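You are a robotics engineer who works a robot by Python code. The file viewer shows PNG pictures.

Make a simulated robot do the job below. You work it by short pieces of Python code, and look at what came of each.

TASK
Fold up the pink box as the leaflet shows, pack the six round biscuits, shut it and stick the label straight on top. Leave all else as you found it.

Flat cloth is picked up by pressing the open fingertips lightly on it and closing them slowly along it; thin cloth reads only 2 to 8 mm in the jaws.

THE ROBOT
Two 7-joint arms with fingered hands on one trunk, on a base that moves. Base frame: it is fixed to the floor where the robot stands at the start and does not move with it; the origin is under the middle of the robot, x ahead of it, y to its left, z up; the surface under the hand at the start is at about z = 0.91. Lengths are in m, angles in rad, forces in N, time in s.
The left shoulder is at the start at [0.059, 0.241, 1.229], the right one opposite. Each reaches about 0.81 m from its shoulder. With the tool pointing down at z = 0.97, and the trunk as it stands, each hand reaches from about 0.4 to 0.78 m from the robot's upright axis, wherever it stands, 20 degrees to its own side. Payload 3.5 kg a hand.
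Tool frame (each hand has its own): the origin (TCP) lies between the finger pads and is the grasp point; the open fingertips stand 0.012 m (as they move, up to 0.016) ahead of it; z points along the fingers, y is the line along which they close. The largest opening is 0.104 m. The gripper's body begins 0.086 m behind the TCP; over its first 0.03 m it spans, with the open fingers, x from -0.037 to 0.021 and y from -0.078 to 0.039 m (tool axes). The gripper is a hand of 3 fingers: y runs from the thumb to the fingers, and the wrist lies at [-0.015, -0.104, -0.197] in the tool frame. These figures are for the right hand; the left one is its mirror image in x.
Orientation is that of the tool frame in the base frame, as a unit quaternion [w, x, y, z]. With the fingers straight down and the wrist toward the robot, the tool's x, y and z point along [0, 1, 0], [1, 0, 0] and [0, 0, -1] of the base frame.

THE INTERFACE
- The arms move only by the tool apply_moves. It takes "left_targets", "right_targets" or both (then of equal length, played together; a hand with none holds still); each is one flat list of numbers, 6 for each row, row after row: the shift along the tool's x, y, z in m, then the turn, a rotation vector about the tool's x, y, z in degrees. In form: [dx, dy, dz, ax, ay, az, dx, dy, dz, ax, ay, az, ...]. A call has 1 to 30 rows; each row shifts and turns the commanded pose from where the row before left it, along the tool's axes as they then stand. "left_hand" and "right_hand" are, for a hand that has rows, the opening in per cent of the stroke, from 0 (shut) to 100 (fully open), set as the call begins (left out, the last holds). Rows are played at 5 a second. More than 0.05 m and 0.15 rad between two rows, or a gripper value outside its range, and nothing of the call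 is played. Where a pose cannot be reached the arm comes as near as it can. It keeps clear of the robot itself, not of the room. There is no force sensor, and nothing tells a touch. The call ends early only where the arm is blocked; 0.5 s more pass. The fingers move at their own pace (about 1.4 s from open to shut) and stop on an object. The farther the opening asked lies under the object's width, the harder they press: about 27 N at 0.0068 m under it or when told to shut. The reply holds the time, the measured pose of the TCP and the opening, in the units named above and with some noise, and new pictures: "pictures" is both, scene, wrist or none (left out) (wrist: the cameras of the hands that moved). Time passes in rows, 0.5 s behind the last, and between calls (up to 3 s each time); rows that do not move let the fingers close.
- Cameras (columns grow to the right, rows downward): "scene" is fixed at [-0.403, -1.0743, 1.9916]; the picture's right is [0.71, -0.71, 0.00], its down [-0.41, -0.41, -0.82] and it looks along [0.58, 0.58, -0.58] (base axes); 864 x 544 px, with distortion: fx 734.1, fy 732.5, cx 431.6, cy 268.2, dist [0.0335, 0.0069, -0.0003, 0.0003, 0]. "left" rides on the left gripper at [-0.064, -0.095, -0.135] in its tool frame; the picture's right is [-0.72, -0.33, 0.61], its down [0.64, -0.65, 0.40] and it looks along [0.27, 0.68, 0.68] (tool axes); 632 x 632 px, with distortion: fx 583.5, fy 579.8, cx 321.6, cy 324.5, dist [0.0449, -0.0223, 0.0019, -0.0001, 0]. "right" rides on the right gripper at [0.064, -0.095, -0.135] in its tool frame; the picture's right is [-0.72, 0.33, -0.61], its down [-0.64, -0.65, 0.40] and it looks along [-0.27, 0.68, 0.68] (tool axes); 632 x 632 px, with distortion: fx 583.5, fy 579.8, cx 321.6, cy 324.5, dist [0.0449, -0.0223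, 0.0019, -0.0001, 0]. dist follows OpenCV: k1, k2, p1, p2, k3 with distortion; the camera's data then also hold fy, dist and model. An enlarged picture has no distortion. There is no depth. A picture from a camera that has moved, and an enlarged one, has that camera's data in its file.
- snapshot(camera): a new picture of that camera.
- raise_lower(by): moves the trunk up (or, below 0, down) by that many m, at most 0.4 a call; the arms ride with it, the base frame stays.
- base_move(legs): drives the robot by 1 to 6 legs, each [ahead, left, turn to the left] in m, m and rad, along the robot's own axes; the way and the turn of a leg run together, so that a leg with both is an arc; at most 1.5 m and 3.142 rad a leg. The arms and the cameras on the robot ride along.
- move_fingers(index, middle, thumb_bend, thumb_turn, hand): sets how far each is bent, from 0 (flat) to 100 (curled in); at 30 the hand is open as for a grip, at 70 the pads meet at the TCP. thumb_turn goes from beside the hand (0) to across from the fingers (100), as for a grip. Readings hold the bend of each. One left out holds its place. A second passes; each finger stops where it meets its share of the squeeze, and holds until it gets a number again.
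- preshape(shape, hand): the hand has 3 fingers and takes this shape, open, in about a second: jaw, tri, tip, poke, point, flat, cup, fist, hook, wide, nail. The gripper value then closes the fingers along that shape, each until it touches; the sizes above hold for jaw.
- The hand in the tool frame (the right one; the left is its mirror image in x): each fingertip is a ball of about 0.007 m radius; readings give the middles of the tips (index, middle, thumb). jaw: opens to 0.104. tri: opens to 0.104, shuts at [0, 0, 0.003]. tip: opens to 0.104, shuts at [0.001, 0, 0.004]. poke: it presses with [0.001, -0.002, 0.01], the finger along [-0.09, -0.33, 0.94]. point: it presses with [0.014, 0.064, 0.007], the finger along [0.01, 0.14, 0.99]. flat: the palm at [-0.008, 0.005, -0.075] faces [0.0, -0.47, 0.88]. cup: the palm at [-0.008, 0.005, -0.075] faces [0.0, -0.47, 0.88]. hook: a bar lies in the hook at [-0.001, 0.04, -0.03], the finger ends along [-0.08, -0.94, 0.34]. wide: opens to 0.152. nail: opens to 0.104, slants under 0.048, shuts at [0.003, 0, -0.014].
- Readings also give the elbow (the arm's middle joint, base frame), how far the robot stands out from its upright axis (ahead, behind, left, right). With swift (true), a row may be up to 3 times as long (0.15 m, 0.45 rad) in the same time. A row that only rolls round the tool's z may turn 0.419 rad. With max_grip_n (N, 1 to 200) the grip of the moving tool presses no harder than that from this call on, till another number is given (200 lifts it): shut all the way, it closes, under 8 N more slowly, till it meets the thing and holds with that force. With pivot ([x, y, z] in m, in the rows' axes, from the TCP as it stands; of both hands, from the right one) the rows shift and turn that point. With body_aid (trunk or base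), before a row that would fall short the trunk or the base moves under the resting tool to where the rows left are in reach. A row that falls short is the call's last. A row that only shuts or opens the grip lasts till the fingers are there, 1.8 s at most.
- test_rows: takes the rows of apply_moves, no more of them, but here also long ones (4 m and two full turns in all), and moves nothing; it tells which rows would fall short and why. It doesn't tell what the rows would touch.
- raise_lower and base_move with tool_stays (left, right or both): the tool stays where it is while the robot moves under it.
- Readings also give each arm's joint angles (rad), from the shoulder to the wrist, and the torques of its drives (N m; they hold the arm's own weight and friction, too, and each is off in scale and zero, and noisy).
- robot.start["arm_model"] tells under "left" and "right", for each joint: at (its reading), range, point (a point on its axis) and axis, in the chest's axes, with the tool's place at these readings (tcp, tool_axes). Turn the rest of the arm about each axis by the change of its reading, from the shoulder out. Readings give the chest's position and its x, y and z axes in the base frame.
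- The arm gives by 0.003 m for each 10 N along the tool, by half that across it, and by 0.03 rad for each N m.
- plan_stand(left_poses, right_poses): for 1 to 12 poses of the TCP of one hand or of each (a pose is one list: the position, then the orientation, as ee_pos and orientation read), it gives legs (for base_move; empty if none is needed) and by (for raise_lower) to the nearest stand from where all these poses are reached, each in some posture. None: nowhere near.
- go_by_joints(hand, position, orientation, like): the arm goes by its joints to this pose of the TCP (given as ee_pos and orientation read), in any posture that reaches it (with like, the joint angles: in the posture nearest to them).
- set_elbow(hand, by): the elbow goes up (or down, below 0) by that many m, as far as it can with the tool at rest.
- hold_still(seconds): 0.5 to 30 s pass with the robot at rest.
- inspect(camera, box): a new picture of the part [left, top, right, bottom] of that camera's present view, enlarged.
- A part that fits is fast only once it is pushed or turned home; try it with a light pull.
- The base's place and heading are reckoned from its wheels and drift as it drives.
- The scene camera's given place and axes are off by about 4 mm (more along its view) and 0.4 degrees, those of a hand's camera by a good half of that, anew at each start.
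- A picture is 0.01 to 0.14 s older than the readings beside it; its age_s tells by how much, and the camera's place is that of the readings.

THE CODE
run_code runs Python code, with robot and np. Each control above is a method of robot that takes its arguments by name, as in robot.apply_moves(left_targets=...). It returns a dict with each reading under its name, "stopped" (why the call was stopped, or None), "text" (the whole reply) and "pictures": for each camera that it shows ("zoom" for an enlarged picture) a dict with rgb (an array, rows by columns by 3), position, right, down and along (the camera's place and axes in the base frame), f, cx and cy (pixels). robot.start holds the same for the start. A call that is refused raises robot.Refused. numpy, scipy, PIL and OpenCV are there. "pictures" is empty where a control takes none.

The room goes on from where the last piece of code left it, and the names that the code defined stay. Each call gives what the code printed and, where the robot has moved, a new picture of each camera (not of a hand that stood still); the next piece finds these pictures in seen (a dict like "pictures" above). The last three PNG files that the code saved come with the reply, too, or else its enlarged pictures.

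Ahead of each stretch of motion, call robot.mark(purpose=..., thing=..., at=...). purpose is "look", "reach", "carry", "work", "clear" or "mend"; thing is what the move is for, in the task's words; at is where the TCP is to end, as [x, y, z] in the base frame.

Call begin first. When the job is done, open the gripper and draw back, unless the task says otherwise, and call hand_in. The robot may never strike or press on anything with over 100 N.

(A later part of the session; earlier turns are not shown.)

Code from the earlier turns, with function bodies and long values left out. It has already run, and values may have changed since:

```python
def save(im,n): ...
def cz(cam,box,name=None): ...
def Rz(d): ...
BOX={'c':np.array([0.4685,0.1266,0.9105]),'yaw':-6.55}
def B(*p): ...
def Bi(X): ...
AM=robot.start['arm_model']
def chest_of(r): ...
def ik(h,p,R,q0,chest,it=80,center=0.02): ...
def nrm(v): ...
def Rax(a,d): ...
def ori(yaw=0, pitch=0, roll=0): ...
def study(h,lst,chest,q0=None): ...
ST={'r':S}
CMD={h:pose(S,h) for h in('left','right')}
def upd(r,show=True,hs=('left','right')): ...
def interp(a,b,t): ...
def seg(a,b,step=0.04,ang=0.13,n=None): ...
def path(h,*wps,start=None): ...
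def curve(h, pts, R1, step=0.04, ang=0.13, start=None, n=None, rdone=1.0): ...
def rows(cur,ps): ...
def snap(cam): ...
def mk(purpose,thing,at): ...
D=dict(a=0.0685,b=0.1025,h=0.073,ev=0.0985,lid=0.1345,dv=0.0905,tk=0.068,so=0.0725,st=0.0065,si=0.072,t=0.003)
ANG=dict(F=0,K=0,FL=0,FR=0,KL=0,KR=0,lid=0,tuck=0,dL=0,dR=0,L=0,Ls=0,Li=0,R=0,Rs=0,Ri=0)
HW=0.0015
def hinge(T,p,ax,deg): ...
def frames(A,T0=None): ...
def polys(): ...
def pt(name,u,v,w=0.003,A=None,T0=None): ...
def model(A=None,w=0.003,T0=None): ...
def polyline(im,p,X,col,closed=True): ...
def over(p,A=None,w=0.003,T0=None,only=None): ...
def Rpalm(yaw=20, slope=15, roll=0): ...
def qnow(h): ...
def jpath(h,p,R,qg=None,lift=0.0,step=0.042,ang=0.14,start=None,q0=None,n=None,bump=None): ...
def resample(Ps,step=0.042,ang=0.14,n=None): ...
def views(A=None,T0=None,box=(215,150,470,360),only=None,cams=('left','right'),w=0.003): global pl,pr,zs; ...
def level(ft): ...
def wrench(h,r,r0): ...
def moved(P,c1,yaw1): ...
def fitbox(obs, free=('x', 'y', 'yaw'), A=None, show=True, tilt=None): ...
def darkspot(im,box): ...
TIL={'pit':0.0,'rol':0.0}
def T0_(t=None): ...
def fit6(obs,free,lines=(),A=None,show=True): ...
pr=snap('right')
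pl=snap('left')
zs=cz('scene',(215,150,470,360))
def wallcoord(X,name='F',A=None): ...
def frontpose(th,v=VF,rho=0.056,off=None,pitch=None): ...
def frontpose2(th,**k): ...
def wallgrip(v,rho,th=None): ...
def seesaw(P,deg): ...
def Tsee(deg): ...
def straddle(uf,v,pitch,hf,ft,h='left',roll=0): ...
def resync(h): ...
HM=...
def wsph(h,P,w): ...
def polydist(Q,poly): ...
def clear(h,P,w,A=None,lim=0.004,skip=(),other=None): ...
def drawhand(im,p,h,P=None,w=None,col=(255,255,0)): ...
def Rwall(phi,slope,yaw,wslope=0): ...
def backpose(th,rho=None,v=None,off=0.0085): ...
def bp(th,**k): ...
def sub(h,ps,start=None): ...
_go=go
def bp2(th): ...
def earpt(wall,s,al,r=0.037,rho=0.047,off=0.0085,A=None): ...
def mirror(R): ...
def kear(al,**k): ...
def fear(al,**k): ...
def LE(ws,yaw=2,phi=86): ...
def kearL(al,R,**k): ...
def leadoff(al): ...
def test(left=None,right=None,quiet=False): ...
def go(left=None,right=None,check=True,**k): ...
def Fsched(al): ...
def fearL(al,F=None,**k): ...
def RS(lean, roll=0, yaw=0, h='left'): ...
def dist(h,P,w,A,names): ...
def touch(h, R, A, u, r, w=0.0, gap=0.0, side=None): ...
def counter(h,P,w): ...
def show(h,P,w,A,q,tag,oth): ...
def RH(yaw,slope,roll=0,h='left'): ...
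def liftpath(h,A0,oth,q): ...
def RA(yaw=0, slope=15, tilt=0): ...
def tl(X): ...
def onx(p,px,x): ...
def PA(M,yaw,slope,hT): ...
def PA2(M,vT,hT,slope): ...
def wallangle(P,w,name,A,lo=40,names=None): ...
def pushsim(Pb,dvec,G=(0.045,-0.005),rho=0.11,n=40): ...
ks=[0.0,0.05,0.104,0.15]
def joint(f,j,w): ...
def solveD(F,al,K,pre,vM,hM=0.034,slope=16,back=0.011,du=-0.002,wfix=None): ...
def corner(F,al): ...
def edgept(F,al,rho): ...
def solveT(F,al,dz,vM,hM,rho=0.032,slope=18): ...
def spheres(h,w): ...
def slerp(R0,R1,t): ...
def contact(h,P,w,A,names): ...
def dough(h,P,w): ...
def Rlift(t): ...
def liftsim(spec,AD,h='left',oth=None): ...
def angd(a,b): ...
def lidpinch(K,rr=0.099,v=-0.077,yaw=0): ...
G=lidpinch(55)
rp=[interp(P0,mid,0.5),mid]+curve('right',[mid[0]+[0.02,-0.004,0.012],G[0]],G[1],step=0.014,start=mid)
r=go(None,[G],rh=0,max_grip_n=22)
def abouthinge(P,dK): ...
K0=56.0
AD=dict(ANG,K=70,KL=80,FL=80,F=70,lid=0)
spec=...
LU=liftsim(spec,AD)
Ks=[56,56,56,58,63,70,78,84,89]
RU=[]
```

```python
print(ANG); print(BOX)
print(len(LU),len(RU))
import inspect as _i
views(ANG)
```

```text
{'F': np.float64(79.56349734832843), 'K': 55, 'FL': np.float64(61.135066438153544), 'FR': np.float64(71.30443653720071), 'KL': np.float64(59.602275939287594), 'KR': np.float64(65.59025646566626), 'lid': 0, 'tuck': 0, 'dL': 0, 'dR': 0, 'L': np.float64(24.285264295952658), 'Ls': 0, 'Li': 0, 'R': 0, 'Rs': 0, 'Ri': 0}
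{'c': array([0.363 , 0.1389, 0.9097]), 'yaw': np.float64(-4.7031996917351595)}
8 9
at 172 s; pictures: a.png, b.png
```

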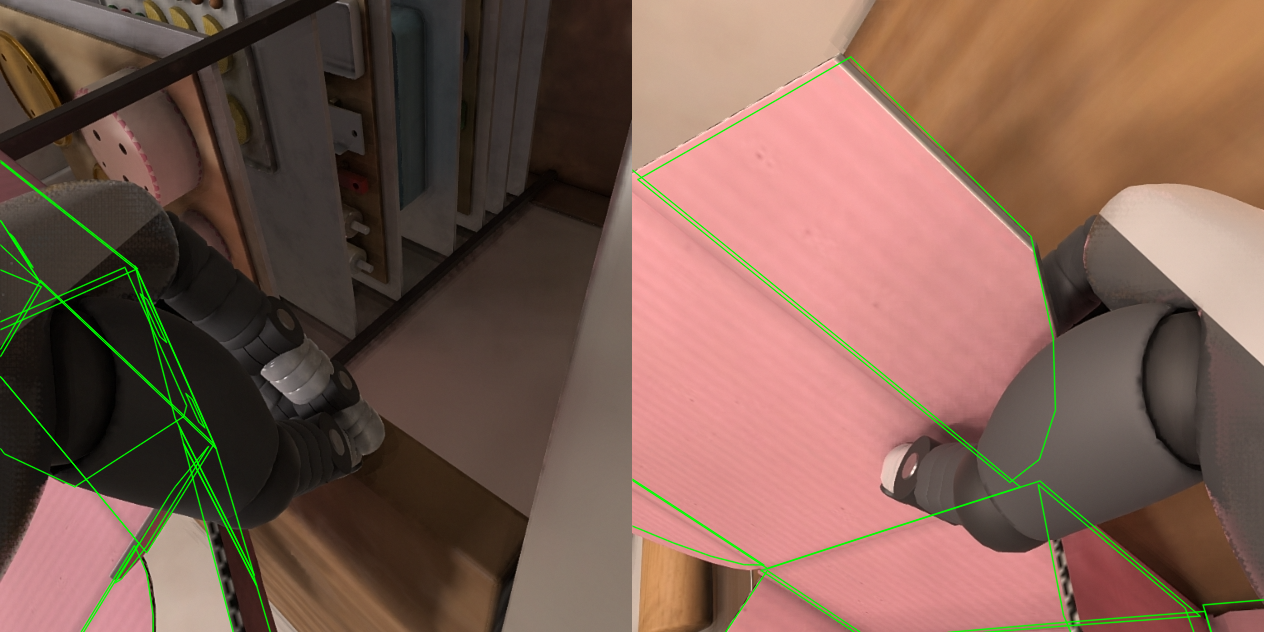

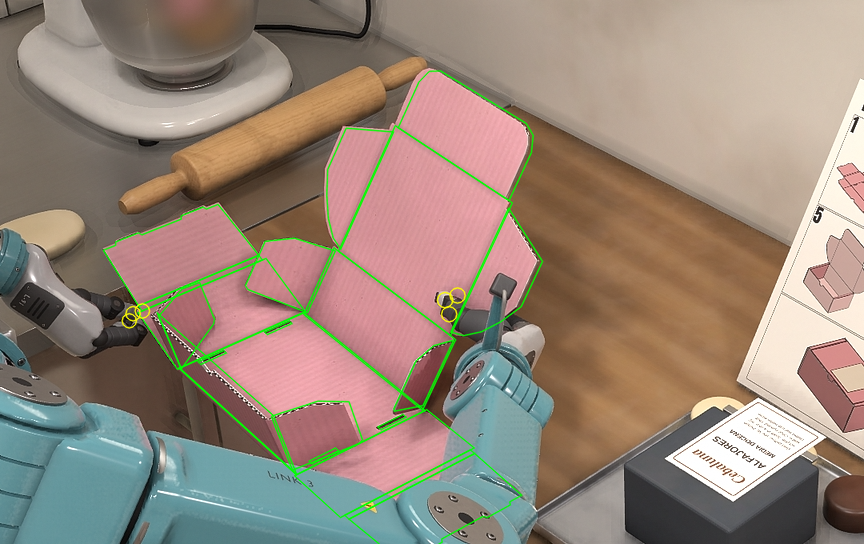

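```python
for P in LU: print(np.round(Bi(P[0]),3))
print()
for P in RU: print(np.round(Bi(P[0]),3))
print(np.round(Bi(CMD['left'][0]),3),np.round(Bi(CMD['right'][0]),3))
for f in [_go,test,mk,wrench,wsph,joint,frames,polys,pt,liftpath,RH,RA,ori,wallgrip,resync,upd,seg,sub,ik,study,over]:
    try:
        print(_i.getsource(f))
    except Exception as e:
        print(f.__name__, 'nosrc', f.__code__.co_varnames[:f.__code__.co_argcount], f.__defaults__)
print(D,HW)
```

```text
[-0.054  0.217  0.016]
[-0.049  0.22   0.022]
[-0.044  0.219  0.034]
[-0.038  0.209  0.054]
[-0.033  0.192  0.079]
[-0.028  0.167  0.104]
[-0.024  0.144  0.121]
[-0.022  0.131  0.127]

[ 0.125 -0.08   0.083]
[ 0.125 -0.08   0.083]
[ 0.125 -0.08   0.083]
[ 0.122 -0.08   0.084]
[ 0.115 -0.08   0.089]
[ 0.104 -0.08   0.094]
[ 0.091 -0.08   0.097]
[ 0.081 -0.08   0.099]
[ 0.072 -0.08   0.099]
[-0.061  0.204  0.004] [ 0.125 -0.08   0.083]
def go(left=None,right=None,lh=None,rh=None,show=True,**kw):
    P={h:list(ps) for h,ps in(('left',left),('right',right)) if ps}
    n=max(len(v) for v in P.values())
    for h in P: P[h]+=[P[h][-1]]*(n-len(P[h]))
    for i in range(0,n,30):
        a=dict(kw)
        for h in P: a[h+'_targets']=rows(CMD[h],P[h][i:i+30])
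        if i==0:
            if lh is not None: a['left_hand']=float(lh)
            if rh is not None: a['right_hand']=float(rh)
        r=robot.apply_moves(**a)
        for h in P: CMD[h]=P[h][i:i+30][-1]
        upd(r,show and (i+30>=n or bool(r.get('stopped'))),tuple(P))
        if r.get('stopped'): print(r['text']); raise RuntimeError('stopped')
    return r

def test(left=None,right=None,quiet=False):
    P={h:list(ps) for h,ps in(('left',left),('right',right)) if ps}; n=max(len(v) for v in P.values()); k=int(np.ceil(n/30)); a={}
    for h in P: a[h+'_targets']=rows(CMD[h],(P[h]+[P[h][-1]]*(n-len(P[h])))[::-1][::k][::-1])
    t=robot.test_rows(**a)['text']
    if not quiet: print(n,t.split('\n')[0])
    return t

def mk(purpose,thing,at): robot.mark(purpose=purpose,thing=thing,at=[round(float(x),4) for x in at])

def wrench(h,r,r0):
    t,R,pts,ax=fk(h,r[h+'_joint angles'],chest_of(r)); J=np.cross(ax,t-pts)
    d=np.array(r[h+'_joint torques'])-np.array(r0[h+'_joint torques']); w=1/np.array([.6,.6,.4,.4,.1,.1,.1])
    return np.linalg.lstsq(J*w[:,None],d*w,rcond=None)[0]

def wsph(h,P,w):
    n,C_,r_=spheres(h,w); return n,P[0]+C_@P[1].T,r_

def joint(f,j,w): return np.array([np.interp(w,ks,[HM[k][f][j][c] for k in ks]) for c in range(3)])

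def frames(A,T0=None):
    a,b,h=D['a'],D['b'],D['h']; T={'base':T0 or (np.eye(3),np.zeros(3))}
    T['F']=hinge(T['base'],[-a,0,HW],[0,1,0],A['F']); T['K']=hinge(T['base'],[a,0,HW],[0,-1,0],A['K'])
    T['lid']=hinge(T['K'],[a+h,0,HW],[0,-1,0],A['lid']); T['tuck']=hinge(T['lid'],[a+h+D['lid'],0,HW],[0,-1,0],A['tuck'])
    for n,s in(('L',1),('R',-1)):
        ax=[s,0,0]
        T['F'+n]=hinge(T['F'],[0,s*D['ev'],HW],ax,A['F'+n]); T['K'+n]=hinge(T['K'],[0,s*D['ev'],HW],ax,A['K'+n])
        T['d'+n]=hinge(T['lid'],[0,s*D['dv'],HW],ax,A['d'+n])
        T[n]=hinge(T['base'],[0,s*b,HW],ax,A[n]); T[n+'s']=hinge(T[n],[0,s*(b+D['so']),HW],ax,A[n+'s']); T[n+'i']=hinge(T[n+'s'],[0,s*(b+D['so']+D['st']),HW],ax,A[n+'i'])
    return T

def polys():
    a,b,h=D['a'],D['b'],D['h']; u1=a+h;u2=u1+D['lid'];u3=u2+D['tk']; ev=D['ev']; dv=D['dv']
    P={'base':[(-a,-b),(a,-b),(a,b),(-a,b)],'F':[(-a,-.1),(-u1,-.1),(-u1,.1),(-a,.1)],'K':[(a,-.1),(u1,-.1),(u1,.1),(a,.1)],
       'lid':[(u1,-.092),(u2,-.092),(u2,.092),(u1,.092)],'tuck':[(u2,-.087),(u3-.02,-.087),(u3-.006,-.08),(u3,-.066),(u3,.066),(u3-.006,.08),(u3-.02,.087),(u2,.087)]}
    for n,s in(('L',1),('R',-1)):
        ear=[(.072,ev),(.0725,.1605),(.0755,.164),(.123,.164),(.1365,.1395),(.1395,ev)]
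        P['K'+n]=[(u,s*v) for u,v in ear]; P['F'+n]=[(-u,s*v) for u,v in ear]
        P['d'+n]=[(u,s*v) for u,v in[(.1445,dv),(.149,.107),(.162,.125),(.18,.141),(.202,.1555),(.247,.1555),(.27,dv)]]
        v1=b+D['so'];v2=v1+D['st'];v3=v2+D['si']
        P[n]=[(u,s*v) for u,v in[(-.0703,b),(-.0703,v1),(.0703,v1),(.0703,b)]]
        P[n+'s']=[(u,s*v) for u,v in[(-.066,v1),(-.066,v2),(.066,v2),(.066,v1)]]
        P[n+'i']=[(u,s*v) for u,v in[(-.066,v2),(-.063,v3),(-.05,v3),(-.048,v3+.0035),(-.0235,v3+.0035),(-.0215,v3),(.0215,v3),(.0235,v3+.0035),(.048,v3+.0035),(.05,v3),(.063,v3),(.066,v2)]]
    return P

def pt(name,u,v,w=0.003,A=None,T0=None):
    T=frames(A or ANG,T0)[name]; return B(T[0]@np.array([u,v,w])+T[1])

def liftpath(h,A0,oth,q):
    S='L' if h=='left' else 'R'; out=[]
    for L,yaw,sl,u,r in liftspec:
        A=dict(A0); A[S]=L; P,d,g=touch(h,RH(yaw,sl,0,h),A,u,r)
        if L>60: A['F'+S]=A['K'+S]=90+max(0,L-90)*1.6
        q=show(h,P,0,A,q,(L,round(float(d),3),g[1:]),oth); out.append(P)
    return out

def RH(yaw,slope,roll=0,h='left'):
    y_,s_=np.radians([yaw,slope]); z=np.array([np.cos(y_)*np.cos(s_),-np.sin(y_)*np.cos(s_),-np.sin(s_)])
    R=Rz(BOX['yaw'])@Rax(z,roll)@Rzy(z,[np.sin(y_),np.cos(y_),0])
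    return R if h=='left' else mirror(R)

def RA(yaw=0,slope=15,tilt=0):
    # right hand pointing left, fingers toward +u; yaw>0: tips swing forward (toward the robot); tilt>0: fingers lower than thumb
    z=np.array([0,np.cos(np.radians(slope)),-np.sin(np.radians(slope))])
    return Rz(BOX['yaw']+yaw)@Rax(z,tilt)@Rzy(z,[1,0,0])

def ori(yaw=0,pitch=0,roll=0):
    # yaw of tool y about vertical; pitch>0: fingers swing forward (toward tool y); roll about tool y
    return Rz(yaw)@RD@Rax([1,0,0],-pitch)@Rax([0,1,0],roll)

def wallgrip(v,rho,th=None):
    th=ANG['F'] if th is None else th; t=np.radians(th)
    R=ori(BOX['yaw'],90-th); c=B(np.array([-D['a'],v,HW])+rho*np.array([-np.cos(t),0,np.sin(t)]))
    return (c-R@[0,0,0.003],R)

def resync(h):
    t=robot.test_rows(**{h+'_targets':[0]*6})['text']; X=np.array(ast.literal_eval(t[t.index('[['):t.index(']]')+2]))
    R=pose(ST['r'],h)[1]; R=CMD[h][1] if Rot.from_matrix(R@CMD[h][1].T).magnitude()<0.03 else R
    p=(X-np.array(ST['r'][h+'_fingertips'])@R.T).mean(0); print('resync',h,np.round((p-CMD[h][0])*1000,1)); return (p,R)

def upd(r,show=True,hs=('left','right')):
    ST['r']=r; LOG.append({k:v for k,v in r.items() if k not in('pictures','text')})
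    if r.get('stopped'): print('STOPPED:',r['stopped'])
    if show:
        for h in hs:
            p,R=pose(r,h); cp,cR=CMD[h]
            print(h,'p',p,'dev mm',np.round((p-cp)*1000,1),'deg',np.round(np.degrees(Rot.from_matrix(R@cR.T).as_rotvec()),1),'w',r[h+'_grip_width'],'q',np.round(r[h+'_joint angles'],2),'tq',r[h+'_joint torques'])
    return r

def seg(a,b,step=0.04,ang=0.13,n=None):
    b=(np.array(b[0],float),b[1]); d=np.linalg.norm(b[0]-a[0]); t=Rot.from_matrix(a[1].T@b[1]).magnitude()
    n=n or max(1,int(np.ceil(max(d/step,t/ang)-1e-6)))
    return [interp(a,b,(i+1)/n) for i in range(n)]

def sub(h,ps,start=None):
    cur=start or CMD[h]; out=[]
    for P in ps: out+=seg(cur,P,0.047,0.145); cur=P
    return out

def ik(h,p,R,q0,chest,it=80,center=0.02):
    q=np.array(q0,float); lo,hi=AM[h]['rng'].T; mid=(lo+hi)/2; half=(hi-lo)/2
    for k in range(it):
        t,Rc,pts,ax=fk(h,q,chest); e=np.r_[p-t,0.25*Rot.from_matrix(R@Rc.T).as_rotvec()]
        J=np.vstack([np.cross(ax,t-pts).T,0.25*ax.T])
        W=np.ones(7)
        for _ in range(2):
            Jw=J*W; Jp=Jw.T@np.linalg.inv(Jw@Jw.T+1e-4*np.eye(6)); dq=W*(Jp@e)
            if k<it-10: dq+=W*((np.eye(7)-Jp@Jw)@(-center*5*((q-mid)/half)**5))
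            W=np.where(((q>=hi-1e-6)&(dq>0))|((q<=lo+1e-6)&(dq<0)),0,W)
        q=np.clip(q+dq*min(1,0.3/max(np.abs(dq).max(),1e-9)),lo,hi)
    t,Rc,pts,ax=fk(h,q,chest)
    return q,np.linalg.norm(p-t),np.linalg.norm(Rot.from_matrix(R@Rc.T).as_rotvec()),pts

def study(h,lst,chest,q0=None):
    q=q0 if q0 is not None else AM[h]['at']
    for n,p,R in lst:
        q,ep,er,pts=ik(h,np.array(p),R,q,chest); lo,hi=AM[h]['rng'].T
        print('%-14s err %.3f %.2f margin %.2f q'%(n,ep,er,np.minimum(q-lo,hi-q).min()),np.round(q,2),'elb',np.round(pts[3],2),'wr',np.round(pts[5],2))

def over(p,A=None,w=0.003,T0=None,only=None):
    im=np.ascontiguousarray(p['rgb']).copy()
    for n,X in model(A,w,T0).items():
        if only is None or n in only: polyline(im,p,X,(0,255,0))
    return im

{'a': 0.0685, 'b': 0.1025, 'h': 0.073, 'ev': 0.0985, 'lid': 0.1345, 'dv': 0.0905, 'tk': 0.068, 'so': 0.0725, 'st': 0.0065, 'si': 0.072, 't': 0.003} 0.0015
at 172 s; pictures: none, as the robot has not moved
```

```python
mk('work','left side wall of the pink box',LU[-1][0])
r0=ST['r']
r=go(LU,RU,lh=0,rh=0)
print(wrench('left',r,r0),wrench('right',r,r0))
ANG.update(L=87,K=89,KL=88,FL=88)
views(ANG)
```

```text
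left p [0.3509 0.2736 1.036 ] dev mm [-1.   2.  -0.9] deg [0.2 0.3 0.1] w 0.0002 q [ 1.76  1.26 -2.22  1.82  0.2   0.59  0.49] tq [8.56, -1.55, 5.54, 1.03, 0.51, 0.66, 0.04]
right p [0.4284 0.0547 1.009 ] dev mm [ 0.2  1.4 -0.1] deg [-0.3 -0.2  0. ] w 0.0001 q [ 0.45  0.31 -0.65  1.47  1.84 -0.27  0.22] tq [11.44, -0.19, 1.76, 4.32, 0.08, -0.12, -0.25]
[  9.511  -11.8637  -1.7271] [-4.9717 -0.4916 -0.8988]
at 175 s; pictures: scene, right, left, a.png, b.png
```

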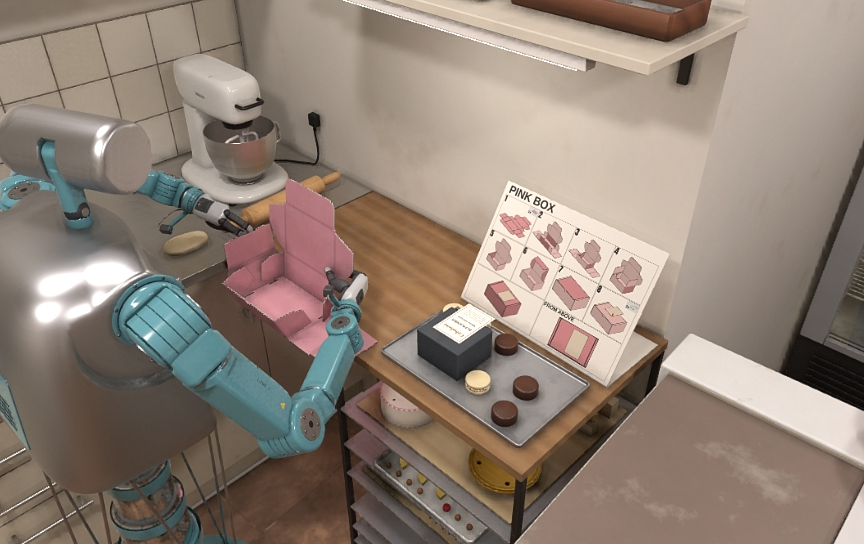

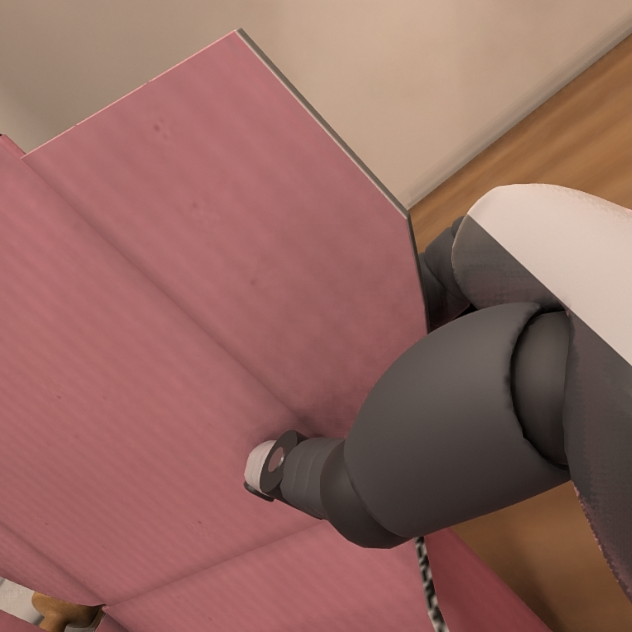

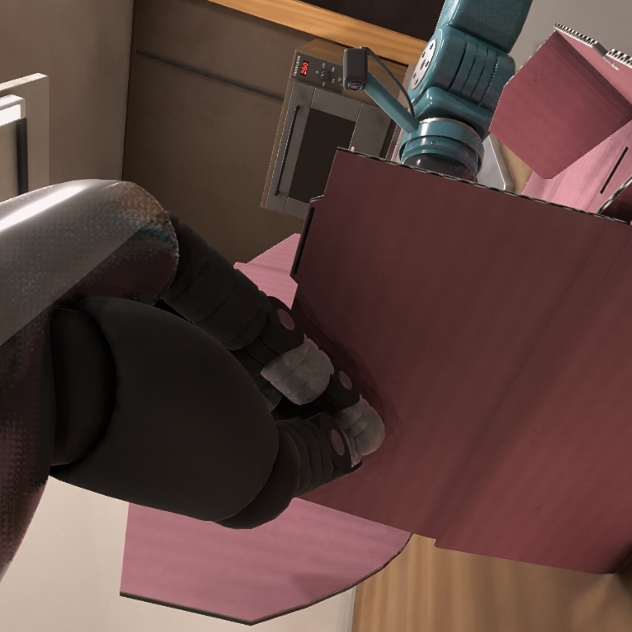

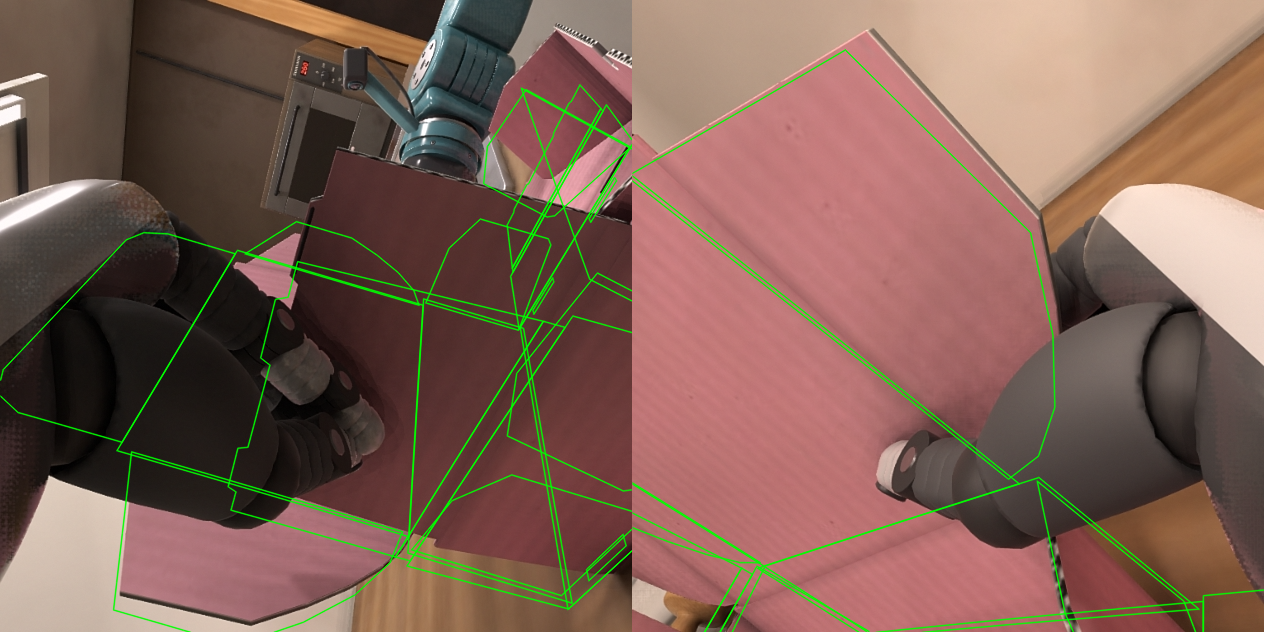

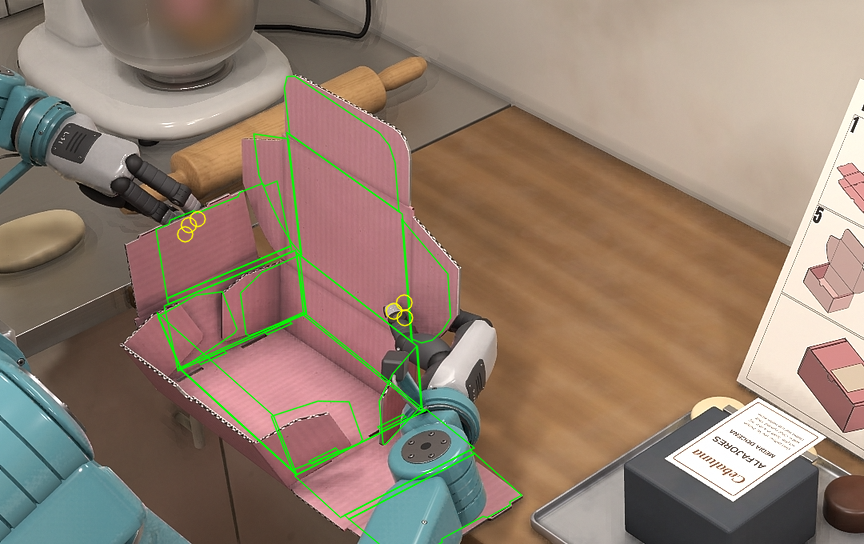

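```python
z1=cz('scene',(212,215,340,345)); save(z1['rgb'],'a.png'); save(zs['rgb'],'b.png'); print(z1['rgb'].shape)
```

```text
(544, 864, 3)
at 175 s; pictures: a.png, b.png
```

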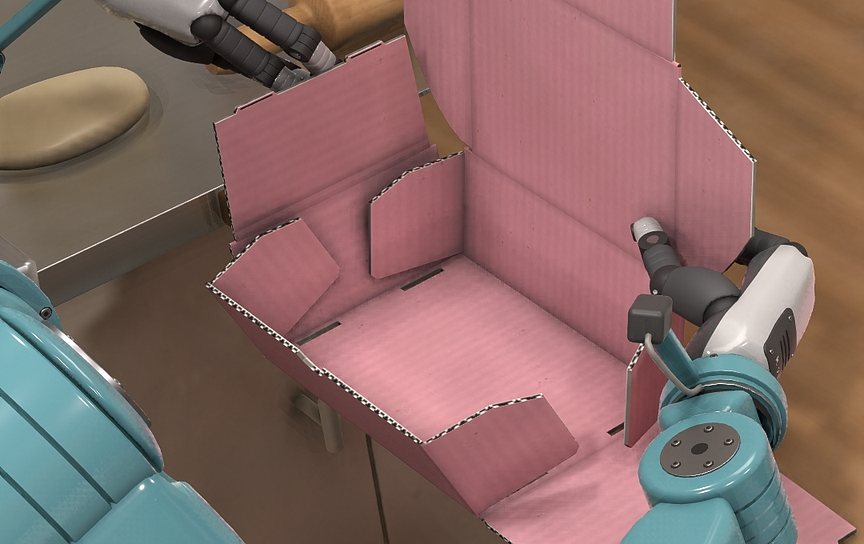

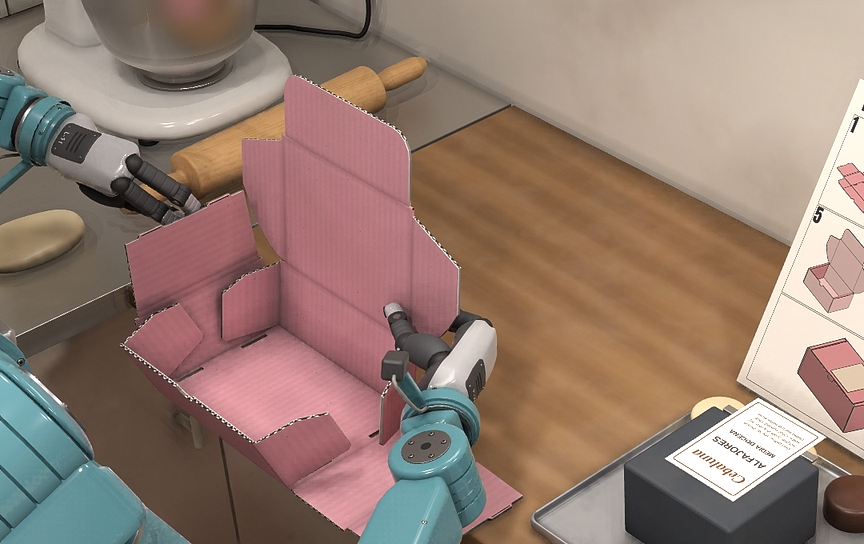

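```python
a,b,h=D['a'],D['b'],D['h']; v1=b+D['so'];v2=v1+D['st'];v3_=v2+D['si']
print(TIL)
obs=[(z1,'base',(a-.002,.099,.003),(464,255)),(z1,'F',(-a-h,.1,.0015),(209,286)),(z1,'F',(-a-h,-.1,.0015),(425,443)),(z1,'base',(-a,-.1,.0015),(480,513)),
(z1,'Li',(-.063,v3_,.003),(216,123)),(z1,'Li',(.063,v3_,.003),(405,37)),(z1,'K',(a+h,.1,.003),(467,150)),(z1,'dR',(.247,-.1555,.003),(753,159)),
(zs,'dL',(.247,.1555,.003),(243,140)),(pl,'Li',(-.063,v3_,0),(338,150)),(pl,'L',(.0703,v1,0),(436,545)),(pl,'dL',(.247,.1555,.003),(122,593)),(pr,'dR',(.247,-.1555,.003),(236,30)),
(z1,'base',(.0225,.0965,.003),(403,290)),(z1,'base',(.05,.0965,.003),(441,270)),(z1,'base',(-.0225,.0965,.003),(339,323)),(z1,'base',(-.05,.0965,.003),(298,343)),(z1,'base',(.0225,-.0965,.003),(609,433)),
(z1,'FL',(-.123,.164,.003),(300,218)),(z1,'FL',(-.0755,.164,.003),(339,272)),(z1,'KL',(.123,.164,.003),(371,203)),(z1,'KL',(.0755,.164,.003),(373,276)),(z1,'FR',(-.123,-.164,0),(541,396)),(z1,'FR',(-.0755,-.164,0),(578,446))]
ANG.update(fit6(obs,['x','y','yaw','F','K','L','lid','FL','KL','FR']))
save(over(z1,ANG),'a.png'); save(over(pl,ANG),'b.png')
```

```text
{'pit': 0, 'rol': 0}
c [0.3409 0.1331 0.9097] yaw 0.17 {'pit': 0.0, 'rol': 0.0} {'F': 67.4, 'K': 79.2, 'L': 83.5, 'lid': 4.6, 'FL': 83.2, 'KL': 87.3, 'FR': 70.9} res mm [2.2 1.8 1.8 1.8 0.3 0.9 1.3 2.  1.2 2.8 2.5 0.8 2.5 0.3 0.2 0.2 0.6 0.5 1.1 2.8 1.1 1.2 1.6 1.2]
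at 175 s; pictures: a.png, b.png
```

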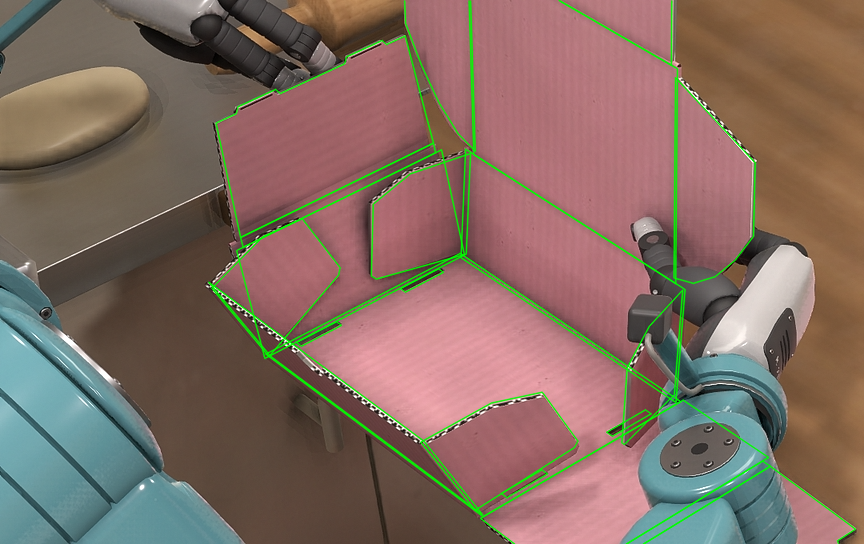

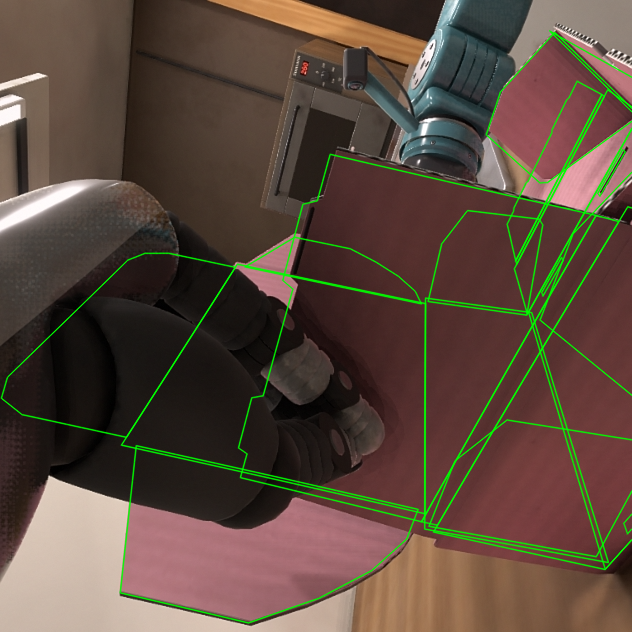

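```python
print(contact('left',CMD['left'],0,ANG,['L','Ls','Li']), dist('left',CMD['left'],0,ANG,['L','Ls','Li']))
print('pinch',np.round(Bi(CMD['right'][0]),3), 'left',np.round(Bi(CMD['left'][0]),3))
def pitchhand(P,d,du=0,dh=0,dv=0):
    ax=Rz(BOX['yaw'])@np.array([0,-1,0]); return (P[0]+Rz(BOX['yaw'])@np.array([du,dv,dh]),Rax(ax,d)@P[1])
A2=dict(ANG,K=90,lid=8,KL=90,L=90)
print('ideal pinch now',np.round(Bi(pt('lid',a+.099,-.077,HW)),4),'then',np.round(Bi(pt('lid',a+.099,-.077,HW,A=A2)),4))
for d in (10,15,20,25):
    P=pitchhand(CMD['right'],d,-0.012)
    q,ep,er,pts=ik('right',*P,ST['r']['right_joint angles'],chest_of(ST['r']))
    print(d,clear('right',P,0,A2,0.02,skip=('lid',)),np.round(q,2),ep,np.round(pts[5],3),np.round(pts[3],3))
print(HM.keys(), HM[ks[0]])
```

```text
('Li', 'iDIP', array([-0.0106,  0.2535]), array([0.3299, 0.2543, 1.0613]), array([ 0.003 , -0.9997, -0.0253])) (np.float64(2.4709808300793848e-05), 'Li', 'iDIP')
pinch [ 0.087 -0.08   0.099] left [0.011 0.138 0.127]
ideal pinch now [ 0.085  -0.077   0.0991] then [ 0.0649 -0.077   0.1002]
10 K/mtip 13; KR/tIP 14; dR/ttip -5; Ri/wrist 13 [ 0.31  0.07 -0.31  1.42  1.82 -0.55 -0.17] 9.71445146547012e-17 [ 0.299 -0.135  0.977] [ 0.031 -0.213  0.992]
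15 K/tIP 13; KR/tIP 12; dR/ttip -5; Ri/wrist 3; table/wrist 17 [ 0.3   0.02 -0.24  1.36  1.88 -0.64 -0.36] 5.721958498152797e-17 [ 0.302 -0.135  0.967] [ 0.031 -0.197  0.992]
20 K/tIP 12; KR/tIP 10; dR/ttip -5; Ri/wrist -6; table/wrist 6 [ 0.31 -0.03 -0.18  1.3   1.94 -0.72 -0.53] 1.1188630228279524e-16 [ 0.307 -0.135  0.957] [ 0.034 -0.185  0.993]
25 K/tIP 10; KR/tIP 8; dR/ttip -5; Ri/wrist -15; table/wrist -4 [ 0.33 -0.07 -0.13  1.24  1.99 -0.81 -0.68] 2.391654643720554e-16 [ 0.312 -0.135  0.948] [ 0.039 -0.175  0.996]
dict_keys([0.104, 0.05, 0.0, 0.15]) {'i': [(0.01, 0.028, -0.076), (0.009, 0.026, -0.037), (0.007, 0.016, -0.014), (0.006, 0.007, 0.004)], 'm': [(-0.012, 0.035, -0.081), (-0.014, 0.034, -0.042), (-0.012, 0.019, -0.013), (-0.011, 0.007, 0.004)], 't': [(0, -0.025, -0.095), (0, -0.022, -0.07), (0, -0.022, -0.048), (0, -0.017, -0.019), (0, -0.008, 0.003)]}
at 175 s; pictures: none, as the robot has not moved
```

```python
P0=CMD['right']
def slopehand(P,d): # tips down, about the pinch axis
    ax=P[1][:,1]; R1=Rax(ax,d)@P[1]
    if R1[2,2]>P[1][2,2]: R1=Rax(ax,-d)@P[1]
    return (P[0],R1)
RR=[slopehand(pitchhand(P0,p,du,dh),s) for p,du,dh,s in[(0,0,-.0012,1),(1,-.005,-.0014,2),(2.5,-.011,-.0012,3),(4,-.0175,-.001,4)]]
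print(clear('right',RR[-1],0,dict(ANG,K=90,lid=2,KL=88),0.02,skip=('lid',)))
mk('work','back wall of the pink box',RR[-1][0])
r0=ST['r']; r=go(None,RR,rh=0); print(wrench('right',r,r0))
ANG.update(K=90,lid=2)
z1=cz('scene',(212,215,340,345)); pl=snap('left'); pr=snap('right'); save(np.hstack([over(pl,ANG),over(pr,ANG)]),'a.png'); save(over(z1,ANG),'b.png')
```

```text
K/mtip 7; KR/mDIP 14; dR/ttip 2
right p [0.4112 0.0551 1.0104] dev mm [0.5 1.9 2.3] deg [ 0.2 -0.5 -0.2] w 0.0001 q [ 0.44  0.36 -0.7   1.56  1.75 -0.2   0.25] tq [9.23, 0.68, 1.21, 3.86, -0.07, -0.29, -0.28]
[-2.0006 -2.0048 -1.7248]
at 176 s; pictures: scene, right, a.png, b.png
```

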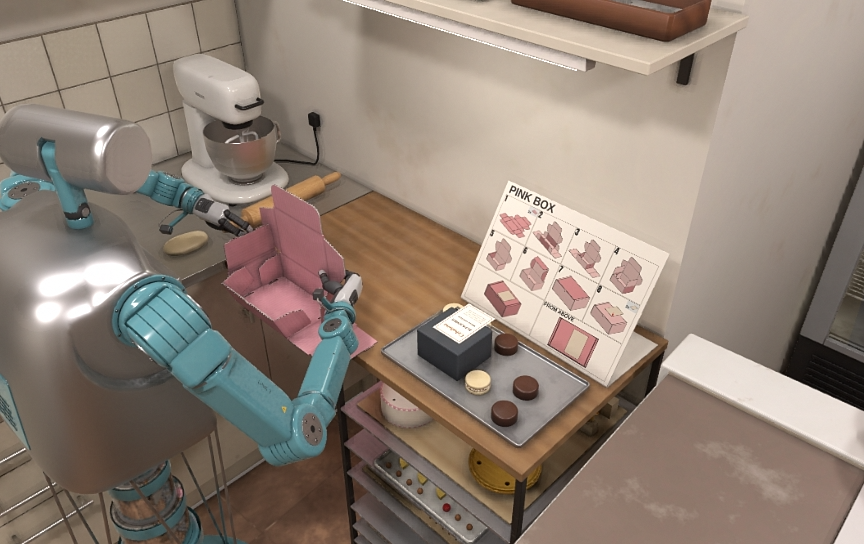

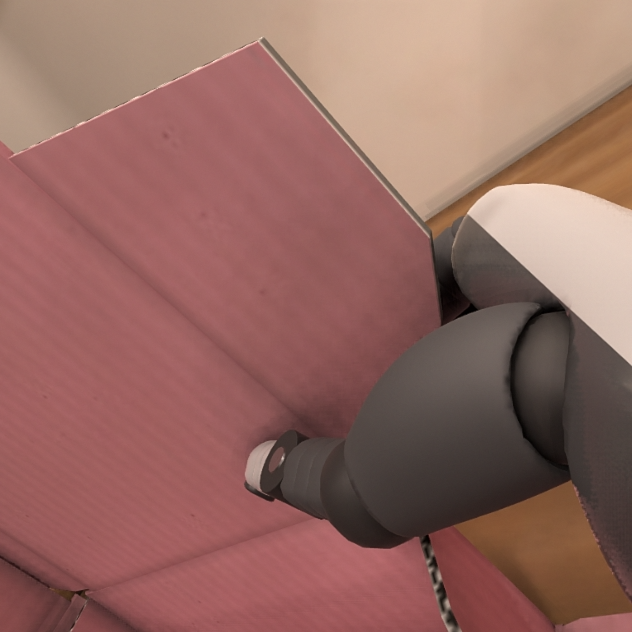

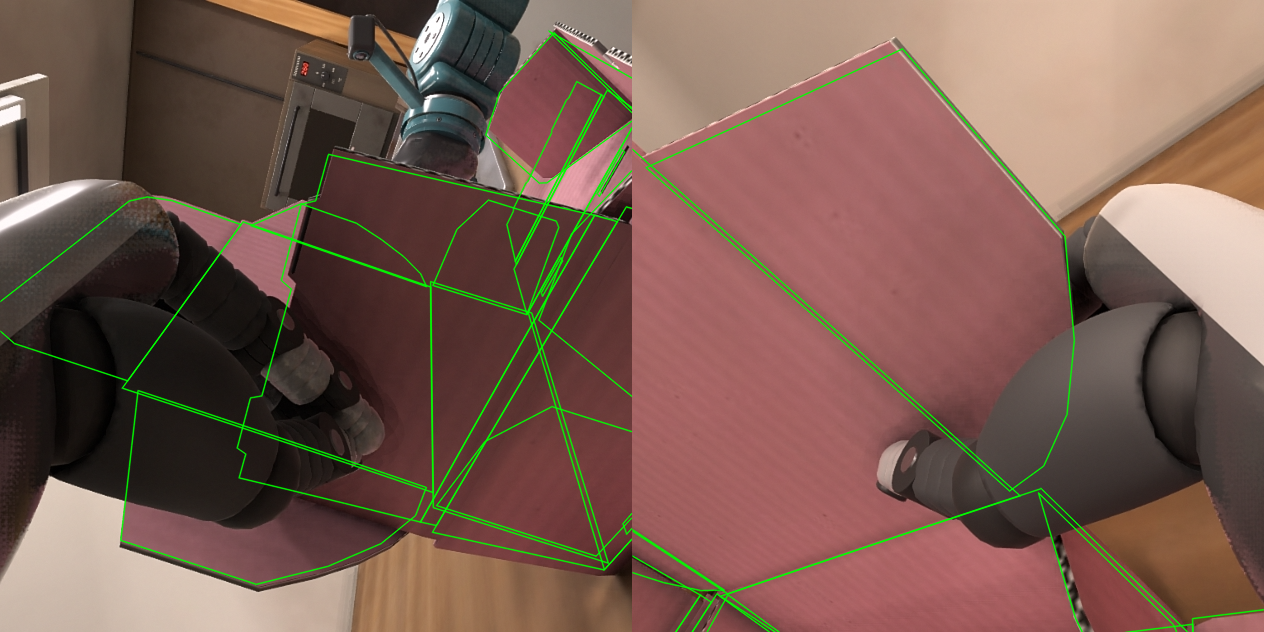

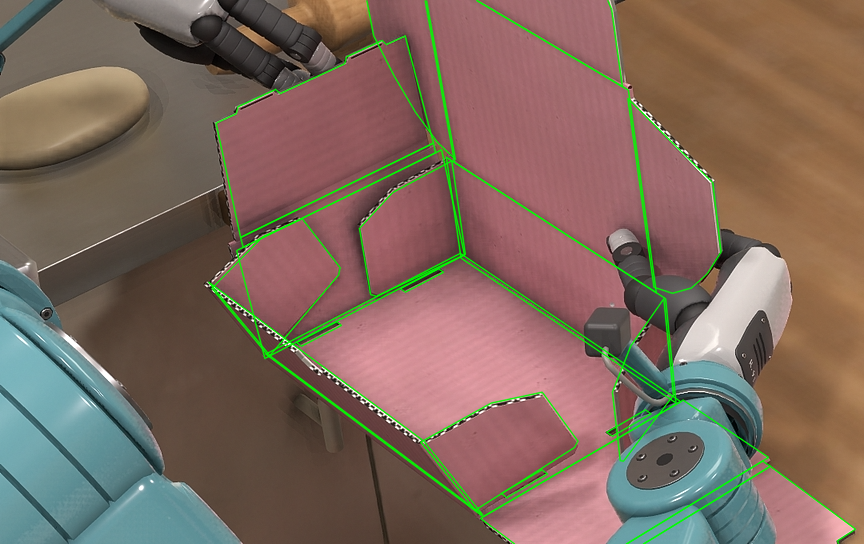

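```python
def fingmean(h,w):
    c=(joint('i',3,w)+joint('m',3,w))/2; return c*np.array([1 if h=='right' else -1,1,1])
def thumbtip(h,w): return joint('t',4,w)*np.array([1 if h=='right' else -1,1,1])
def fdist(h,P,w,A,names,sel):
    n,X,r_=wsph(h,P,w); T=frames(A); Xb=Bi(X); PL=polys(); m=np.array([x[0] in sel and x not in('flange',) for x in n]); best=(9,)
    for k in names:
        d=(polydist((Xb-T[k][1])@T[k][0],PL[k])-r_); d[~m]=9; i=d.argmin()
        if d[i]<best[0]: best=(d[i],k,n[i])
    return best
def tipat(h,R,A,u,r,w,gap=0):
    S='L' if h=='left' else 'R'; s=1 if S=='L' else -1; v2=D['b']+D['so']+D['st']
    p0=pt(S+'i',u,s*(v2+r),HW,A=A); nn=nrm(pt(S+'i',u,s*(v2+r),HW-0.01,A=A)-p0)-0; off=R@fingmean(h,w); d=0.05
    while d>0:
        g=fdist(h,(p0+nn*d-off,R),w,A,[S,S+'s',S+'i'],'im')
        if g[0]<=gap+0.0003: break
        d-=max(0.0003,min(0.01,(g[0]-gap)*0.8))
    return (p0+nn*d-off,R),d,g
def AB(be,S='L',A0=None,**k):
    A=dict(A0 or ANG); A[S]=90; A[S+'s']=min(be,90); A[S+'i']=max(be-90,0); A['F'+S]=A['K'+S]=90; A.update(k); return A
def rep(h,P,w,A,q,lab,oth=None):
    S='L' if h=='left' else 'R'
    q,ep,_,pts=ik(h,*P,q,chest_of(ST['r'])); lo,hi=AM[h]['rng'].T
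    print(lab,'tcp',np.round(Bi(P[0]),3),'th',np.round(Bi(P[0]+P[1]@thumbtip(h,w)),3),'fi',np.round(Bi(P[0]+P[1]@fingmean(h,w)),3),'|',clear(h,P,w,A,0.006,other=oth),'| q',np.round(q,2),'m %.2f e %.3f'%(np.minimum(q-lo,hi-q).min(),ep),'elb',np.round(pts[3],2)); return q
q=ST['r']['left_joint angles']; print(AM['left']['rng'])
oth=('right',CMD['right'],0)
for be,lean,roll,yaw,u,r,w,F in [(0,30,28,-8,.0,.052,0,67),(12,20,28,-22,-.01,.052,0,67),(25,10,28,-36,-.022,.052,0,67),(38,0,28,-50,-.035,.05,0,67),(40,0,30,-55,-.04,.05,.066,67),(55,0,38,-55,-.045,.05,.066,67),(65,0,38,-55,-.035,.05,.066,78),(75,0,36,-55,-.022,.05,.066,90),(90,0,28,-55,-.019,.05,.066,90),(105,0,20,-55,-.017,.05,.066,90)]:
    A=AB(be,F=F); P,d,g=tipat('left',RS(lean,roll,yaw),A,u,r,w); q=rep('left',P,w,A,q,(be,round(d,3),g[2]),oth)
```

```text
[[-1.1519  2.9671]
 [-0.4014  2.5656]
 [-2.5656  2.5656]
 [ 0.0349  2.5133]
 [-2.8623  2.8623]
 [-2.0071  2.0071]
 [-3.002   3.002 ]]
(0, np.float64(0.017), 'iDIP') tcp [-0.005  0.126  0.131] th [-0.004  0.132  0.125] fi [0.    0.119 0.133] | Li/iDIP 0 | q [ 1.35  1.38 -1.71  2.06 -0.26  0.25  0.99] m 0.45 e 0.000 elb [0.01 0.57 1.25]
(12, np.float64(0.014), 'iDIP') tcp [-0.016  0.109  0.133] th [-0.017  0.115  0.127] fi [-0.01   0.104  0.134] | Li/iDIP 0 | q [ 1.78  1.35 -2.16  2.2  -0.32 -0.    1.3 ] m 0.31 e 0.000 elb [0.02 0.57 1.28]
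(25, np.float64(0.014), 'itip') tcp [-0.029  0.095  0.133] th [-0.032  0.1    0.126] fi [-0.022  0.091  0.133] | Li/itip 0 | q [ 1.41  1.37 -1.77  2.31  0.35 -0.24  0.79] m 0.21 e 0.000 elb [0.02 0.57 1.25]
(38, np.float64(0.014), 'itip') tcp [-0.043  0.082  0.127] th [-0.047  0.086  0.121] fi [-0.035  0.079  0.127] | Li/itip 0 | q [ 1.    1.35 -1.38  2.39  0.23 -0.43  1.04] m 0.12 e 0.000 elb [0.01 0.57 1.23]
(40, np.float64(0.014), 'itip') tcp [-0.071  0.096  0.11 ] th [-0.099  0.115  0.087] fi [-0.04   0.077  0.126] | Li/itip 0 | q [ 0.63  1.42 -1.18  2.48 -0.21 -0.49  1.36] m 0.04 e 0.000 elb [-0.02  0.58  1.22]
(55, np.float64(0.013), 'itip') tcp [-0.074  0.081  0.095] th [-0.099  0.098  0.068] fi [-0.045  0.064  0.117] | F/ttip -6; FL/ttip -6; Li/itip 0 | q [ 0.31  1.33 -1.01  2.42 -0.71 -0.48  1.66] m 0.09 e 0.000 elb [-0.03  0.57  1.19]
(65, np.float64(0.012), 'itip') tcp [-0.064  0.073  0.087] th [-0.089  0.091  0.059] fi [-0.035  0.056  0.108] | F/ttip -1; FL/ttip 2; Li/itip 0 | q [ 0.27  1.25 -0.94  2.38 -0.62 -0.46  1.54] m 0.14 e 0.000 elb [-0.03  0.56  1.17]
(75, np.float64(0.011), 'itip') tcp [-0.052  0.068  0.078] th [-0.077  0.086  0.052] fi [-0.022  0.051  0.099] | F/ttip 0; Li/itip 0 | q [ 0.32  1.2  -0.95  2.34 -0.44 -0.45  1.37] m 0.18 e 0.000 elb [-0.02  0.55  1.16]
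(90, np.float64(0.009), 'itip') tcp [-0.051  0.065  0.067] th [-0.079  0.085  0.046] fi [-0.019  0.046  0.083] | F/ttip 2; Li/itip 0 | q [ 0.51  1.18 -1.07  2.35 -0.07 -0.56  1.11] m 0.17 e 0.000 elb [0.01 0.55 1.16]
(105, np.float64(0.01), 'mtip') tcp [-0.05   0.065  0.061] th [-0.081  0.087  0.044] fi [-0.017  0.045  0.071] | F/ttip 4; Li/mtip 0 | q [ 0.65  1.14 -1.13  2.34  0.24 -0.69  0.9 ] m 0.17 e 0.000 elb [0.03 0.55 1.16]
at 176 s; pictures: none, as the robot has not moved
```

```python
q=ST['r']['left_joint angles']; W=0.08
spec=[(0,28,28,-8,.003,.052,0,67),(12,14,28,-22,-.006,.05,0,67),(24,0,28,-35,-.014,.048,0,67),(34,-12,28,-46,-.022,.044,0,67),
(38,-15,28,-50,-.028,.048,W,67),(44,-20,33,-60,-.038,.048,W,67),(52,-24,40,-70,-.04,.046,W,67),(58,-24,41,-70,-.026,.044,W,78),(64,-24,40,-69,-.011,.042,W,90),(76,-22,33,-66,-.005,.04,W,90),(86,-20,25,-64,-.001,.038,W,90),
(86,-16,20,-52,-.016,.038,W,90),(86,-12,14,-38,-.014,.038,W,90),(90,-8,12,-36,-.002,.04,W,90)]
for be,lean,roll,yaw,u,r,w,F in spec:
    A=AB(be,F=F); P,d,g=tipat('left',RS(lean,roll,yaw),A,u,r,w); q=rep('left',P,w,A,q,(be,round(float(d),3),g[2]),oth)
```

```text
(0, 0.016, 'iDIP') tcp [-0.002  0.125  0.131] th [-0.001  0.131  0.125] fi [0.003 0.118 0.133] | Li/iDIP 0 | q [ 1.37  1.37 -1.71  2.03 -0.33  0.29  1.09] m 0.48 e 0.000 elb [0.02 0.57 1.25]
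(12, 0.013, 'itip') tcp [-0.012  0.109  0.132] th [-0.013  0.115  0.125] fi [-0.006  0.104  0.132] | Li/itip 0 | q [ 1.46  1.35 -1.78  2.11 -0.85  0.19  1.88] m 0.40 e 0.000 elb [0.03 0.57 1.26]
(24, 0.013, 'itip') tcp [-0.021  0.098  0.129] th [-0.024  0.102  0.123] fi [-0.014  0.092  0.129] | Li/itip 0 | q [ 1.65  1.32 -1.99  2.13 -0.96  0.12  2.25] m 0.38 e 0.000 elb [0.03 0.57 1.27]
(34, 0.012, 'itip') tcp [-0.029  0.089  0.123] th [-0.034  0.092  0.117] fi [-0.022  0.084  0.123] | Li/itip 0 | q [ 1.67  1.31 -2.07  2.14 -0.56  0.06  2.04] m 0.37 e 0.000 elb [0.04 0.57 1.27]
(38, 0.012, 'itip') tcp [-0.062  0.105  0.106] th [-0.094  0.131  0.081] fi [-0.028  0.078  0.124] | Li/itip 0 | q [ 1.33  1.43 -1.81  2.21 -0.44  0.06  1.86] m 0.31 e 0.000 elb [-0.    0.58  1.25]
(44, 0.011, 'itip') tcp [-0.074  0.092  0.099] th [-0.108  0.111  0.071] fi [-0.038  0.073  0.121] | Li/itip 0 | q [ 0.08  1.36 -0.62  2.28 -0.38 -0.06  1.68] m 0.23 e 0.000 elb [-0.04  0.57  1.2 ]
(52, 0.011, 'itip') tcp [-0.076  0.08   0.088] th [-0.11   0.091  0.055] fi [-0.04   0.068  0.115] | Li/itip 0 | q [-0.29  1.06 -0.3   2.29 -0.43 -0.08  1.51] m 0.23 e 0.000 elb [-0.1   0.54  1.12]
(58, 0.01, 'itip') tcp [-0.062  0.077  0.082] th [-0.095  0.088  0.049] fi [-0.026  0.065  0.109] | Li/itip 0 | q [-0.21  1.02 -0.36  2.23 -0.35 -0.06  1.41] m 0.29 e 0.000 elb [-0.09  0.53  1.11]
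(64, 0.009, 'itip') tcp [-0.047  0.076  0.077] th [-0.08   0.088  0.044] fi [-0.011  0.063  0.103] | F/ttip 3; Li/itip 0 | q [-0.09  1.04 -0.46  2.17 -0.25 -0.05  1.35] m 0.34 e 0.000 elb [-0.07  0.53  1.11]
(76, 0.01, 'mtip') tcp [-0.043  0.076  0.073] th [-0.079  0.091  0.045] fi [-0.005  0.06   0.094] | F/ttip 2; FL/ttip 4; L/ttip 4; Li/mtip 0 | q [ 0.21  1.18 -0.75  2.18 -0.06 -0.15  1.33] m 0.33 e 0.000 elb [-0.03  0.55  1.15]
(86, 0.011, 'mtip') tcp [-0.041  0.077  0.072] th [-0.08   0.095  0.05 ] fi [-0.001  0.059  0.088] | F/ttip 3; FL/ttip 3; L/ttip 2; Li/mtip 0 | q [ 0.62  1.25 -1.12  2.2   0.28 -0.26  1.15] m 0.31 e 0.000 elb [0.01 0.56 1.18]
(86, 0.01, 'mtip') tcp [-0.053  0.086  0.075] th [-0.088  0.112  0.057] fi [-0.016  0.059  0.087] | Li/mtip 0 | q [ 1.08  1.3  -1.52  2.17  1.12 -0.22  0.34] m 0.35 e 0.000 elb [0.03 0.56 1.22]
(86, 0.01, 'mtip') tcp [-0.044  0.094  0.08 ] th [-0.072  0.13   0.066] fi [-0.014  0.059  0.087] | Li/mtip 0 | q [ 1.05  1.23 -1.33  2.03  1.73 -0.53 -0.35] m 0.48 e 0.000 elb [0.04 0.56 1.21]
(90, 0.01, 'mtip') tcp [-0.031  0.092  0.078] th [-0.058  0.13   0.065] fi [-0.002  0.056  0.084] | Li/mtip 0 | q [ 0.97  1.17 -1.2   2.02  1.58 -0.63 -0.28] m 0.50 e 0.000 elb [0.05 0.55 1.2 ]
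at 176 s; pictures: none, as the robot has not moved
```

```python
PS=[tipat('left',RS(lean,roll,yaw),AB(be,F=F),u,r,w)[0] for be,lean,roll,yaw,u,r,w,F in spec]
rows1=path('left',*[(P[0],P[1],0.012,0.12) for P in PS[:4]])
print(len(rows1)); test(rows1)
mk('work','left inner wall of the pink box',PS[3][0])
r0=ST['r']; r=go(rows1,None,lh=0)
ANG.update(AB(34))
def v2(box=(212,215,340,345)):
    global z1,pl,pr
    z1=cz('scene',box); pl=snap('left'); pr=snap('right'); save(np.hstack([over(pl,ANG),over(pr,ANG)]),'a.png'); save(over(z1,ANG),'b.png'); save(z1['rgb'],'c.png')
v2()
```

```text
10
10 every row is in reach
left p [0.3108 0.2233 1.0325] dev mm [-0.8  1.4 -0.5] deg [-0.   0.   0.1] w 0.0002 q [ 1.79  1.29 -2.23  2.14  0.34  0.06  1.15] tq [7.84, -1.64, 5.57, 2.51, 0.19, 0.67, 0.19]
at 179 s; pictures: scene, left, a.png, b.png, c.png
```

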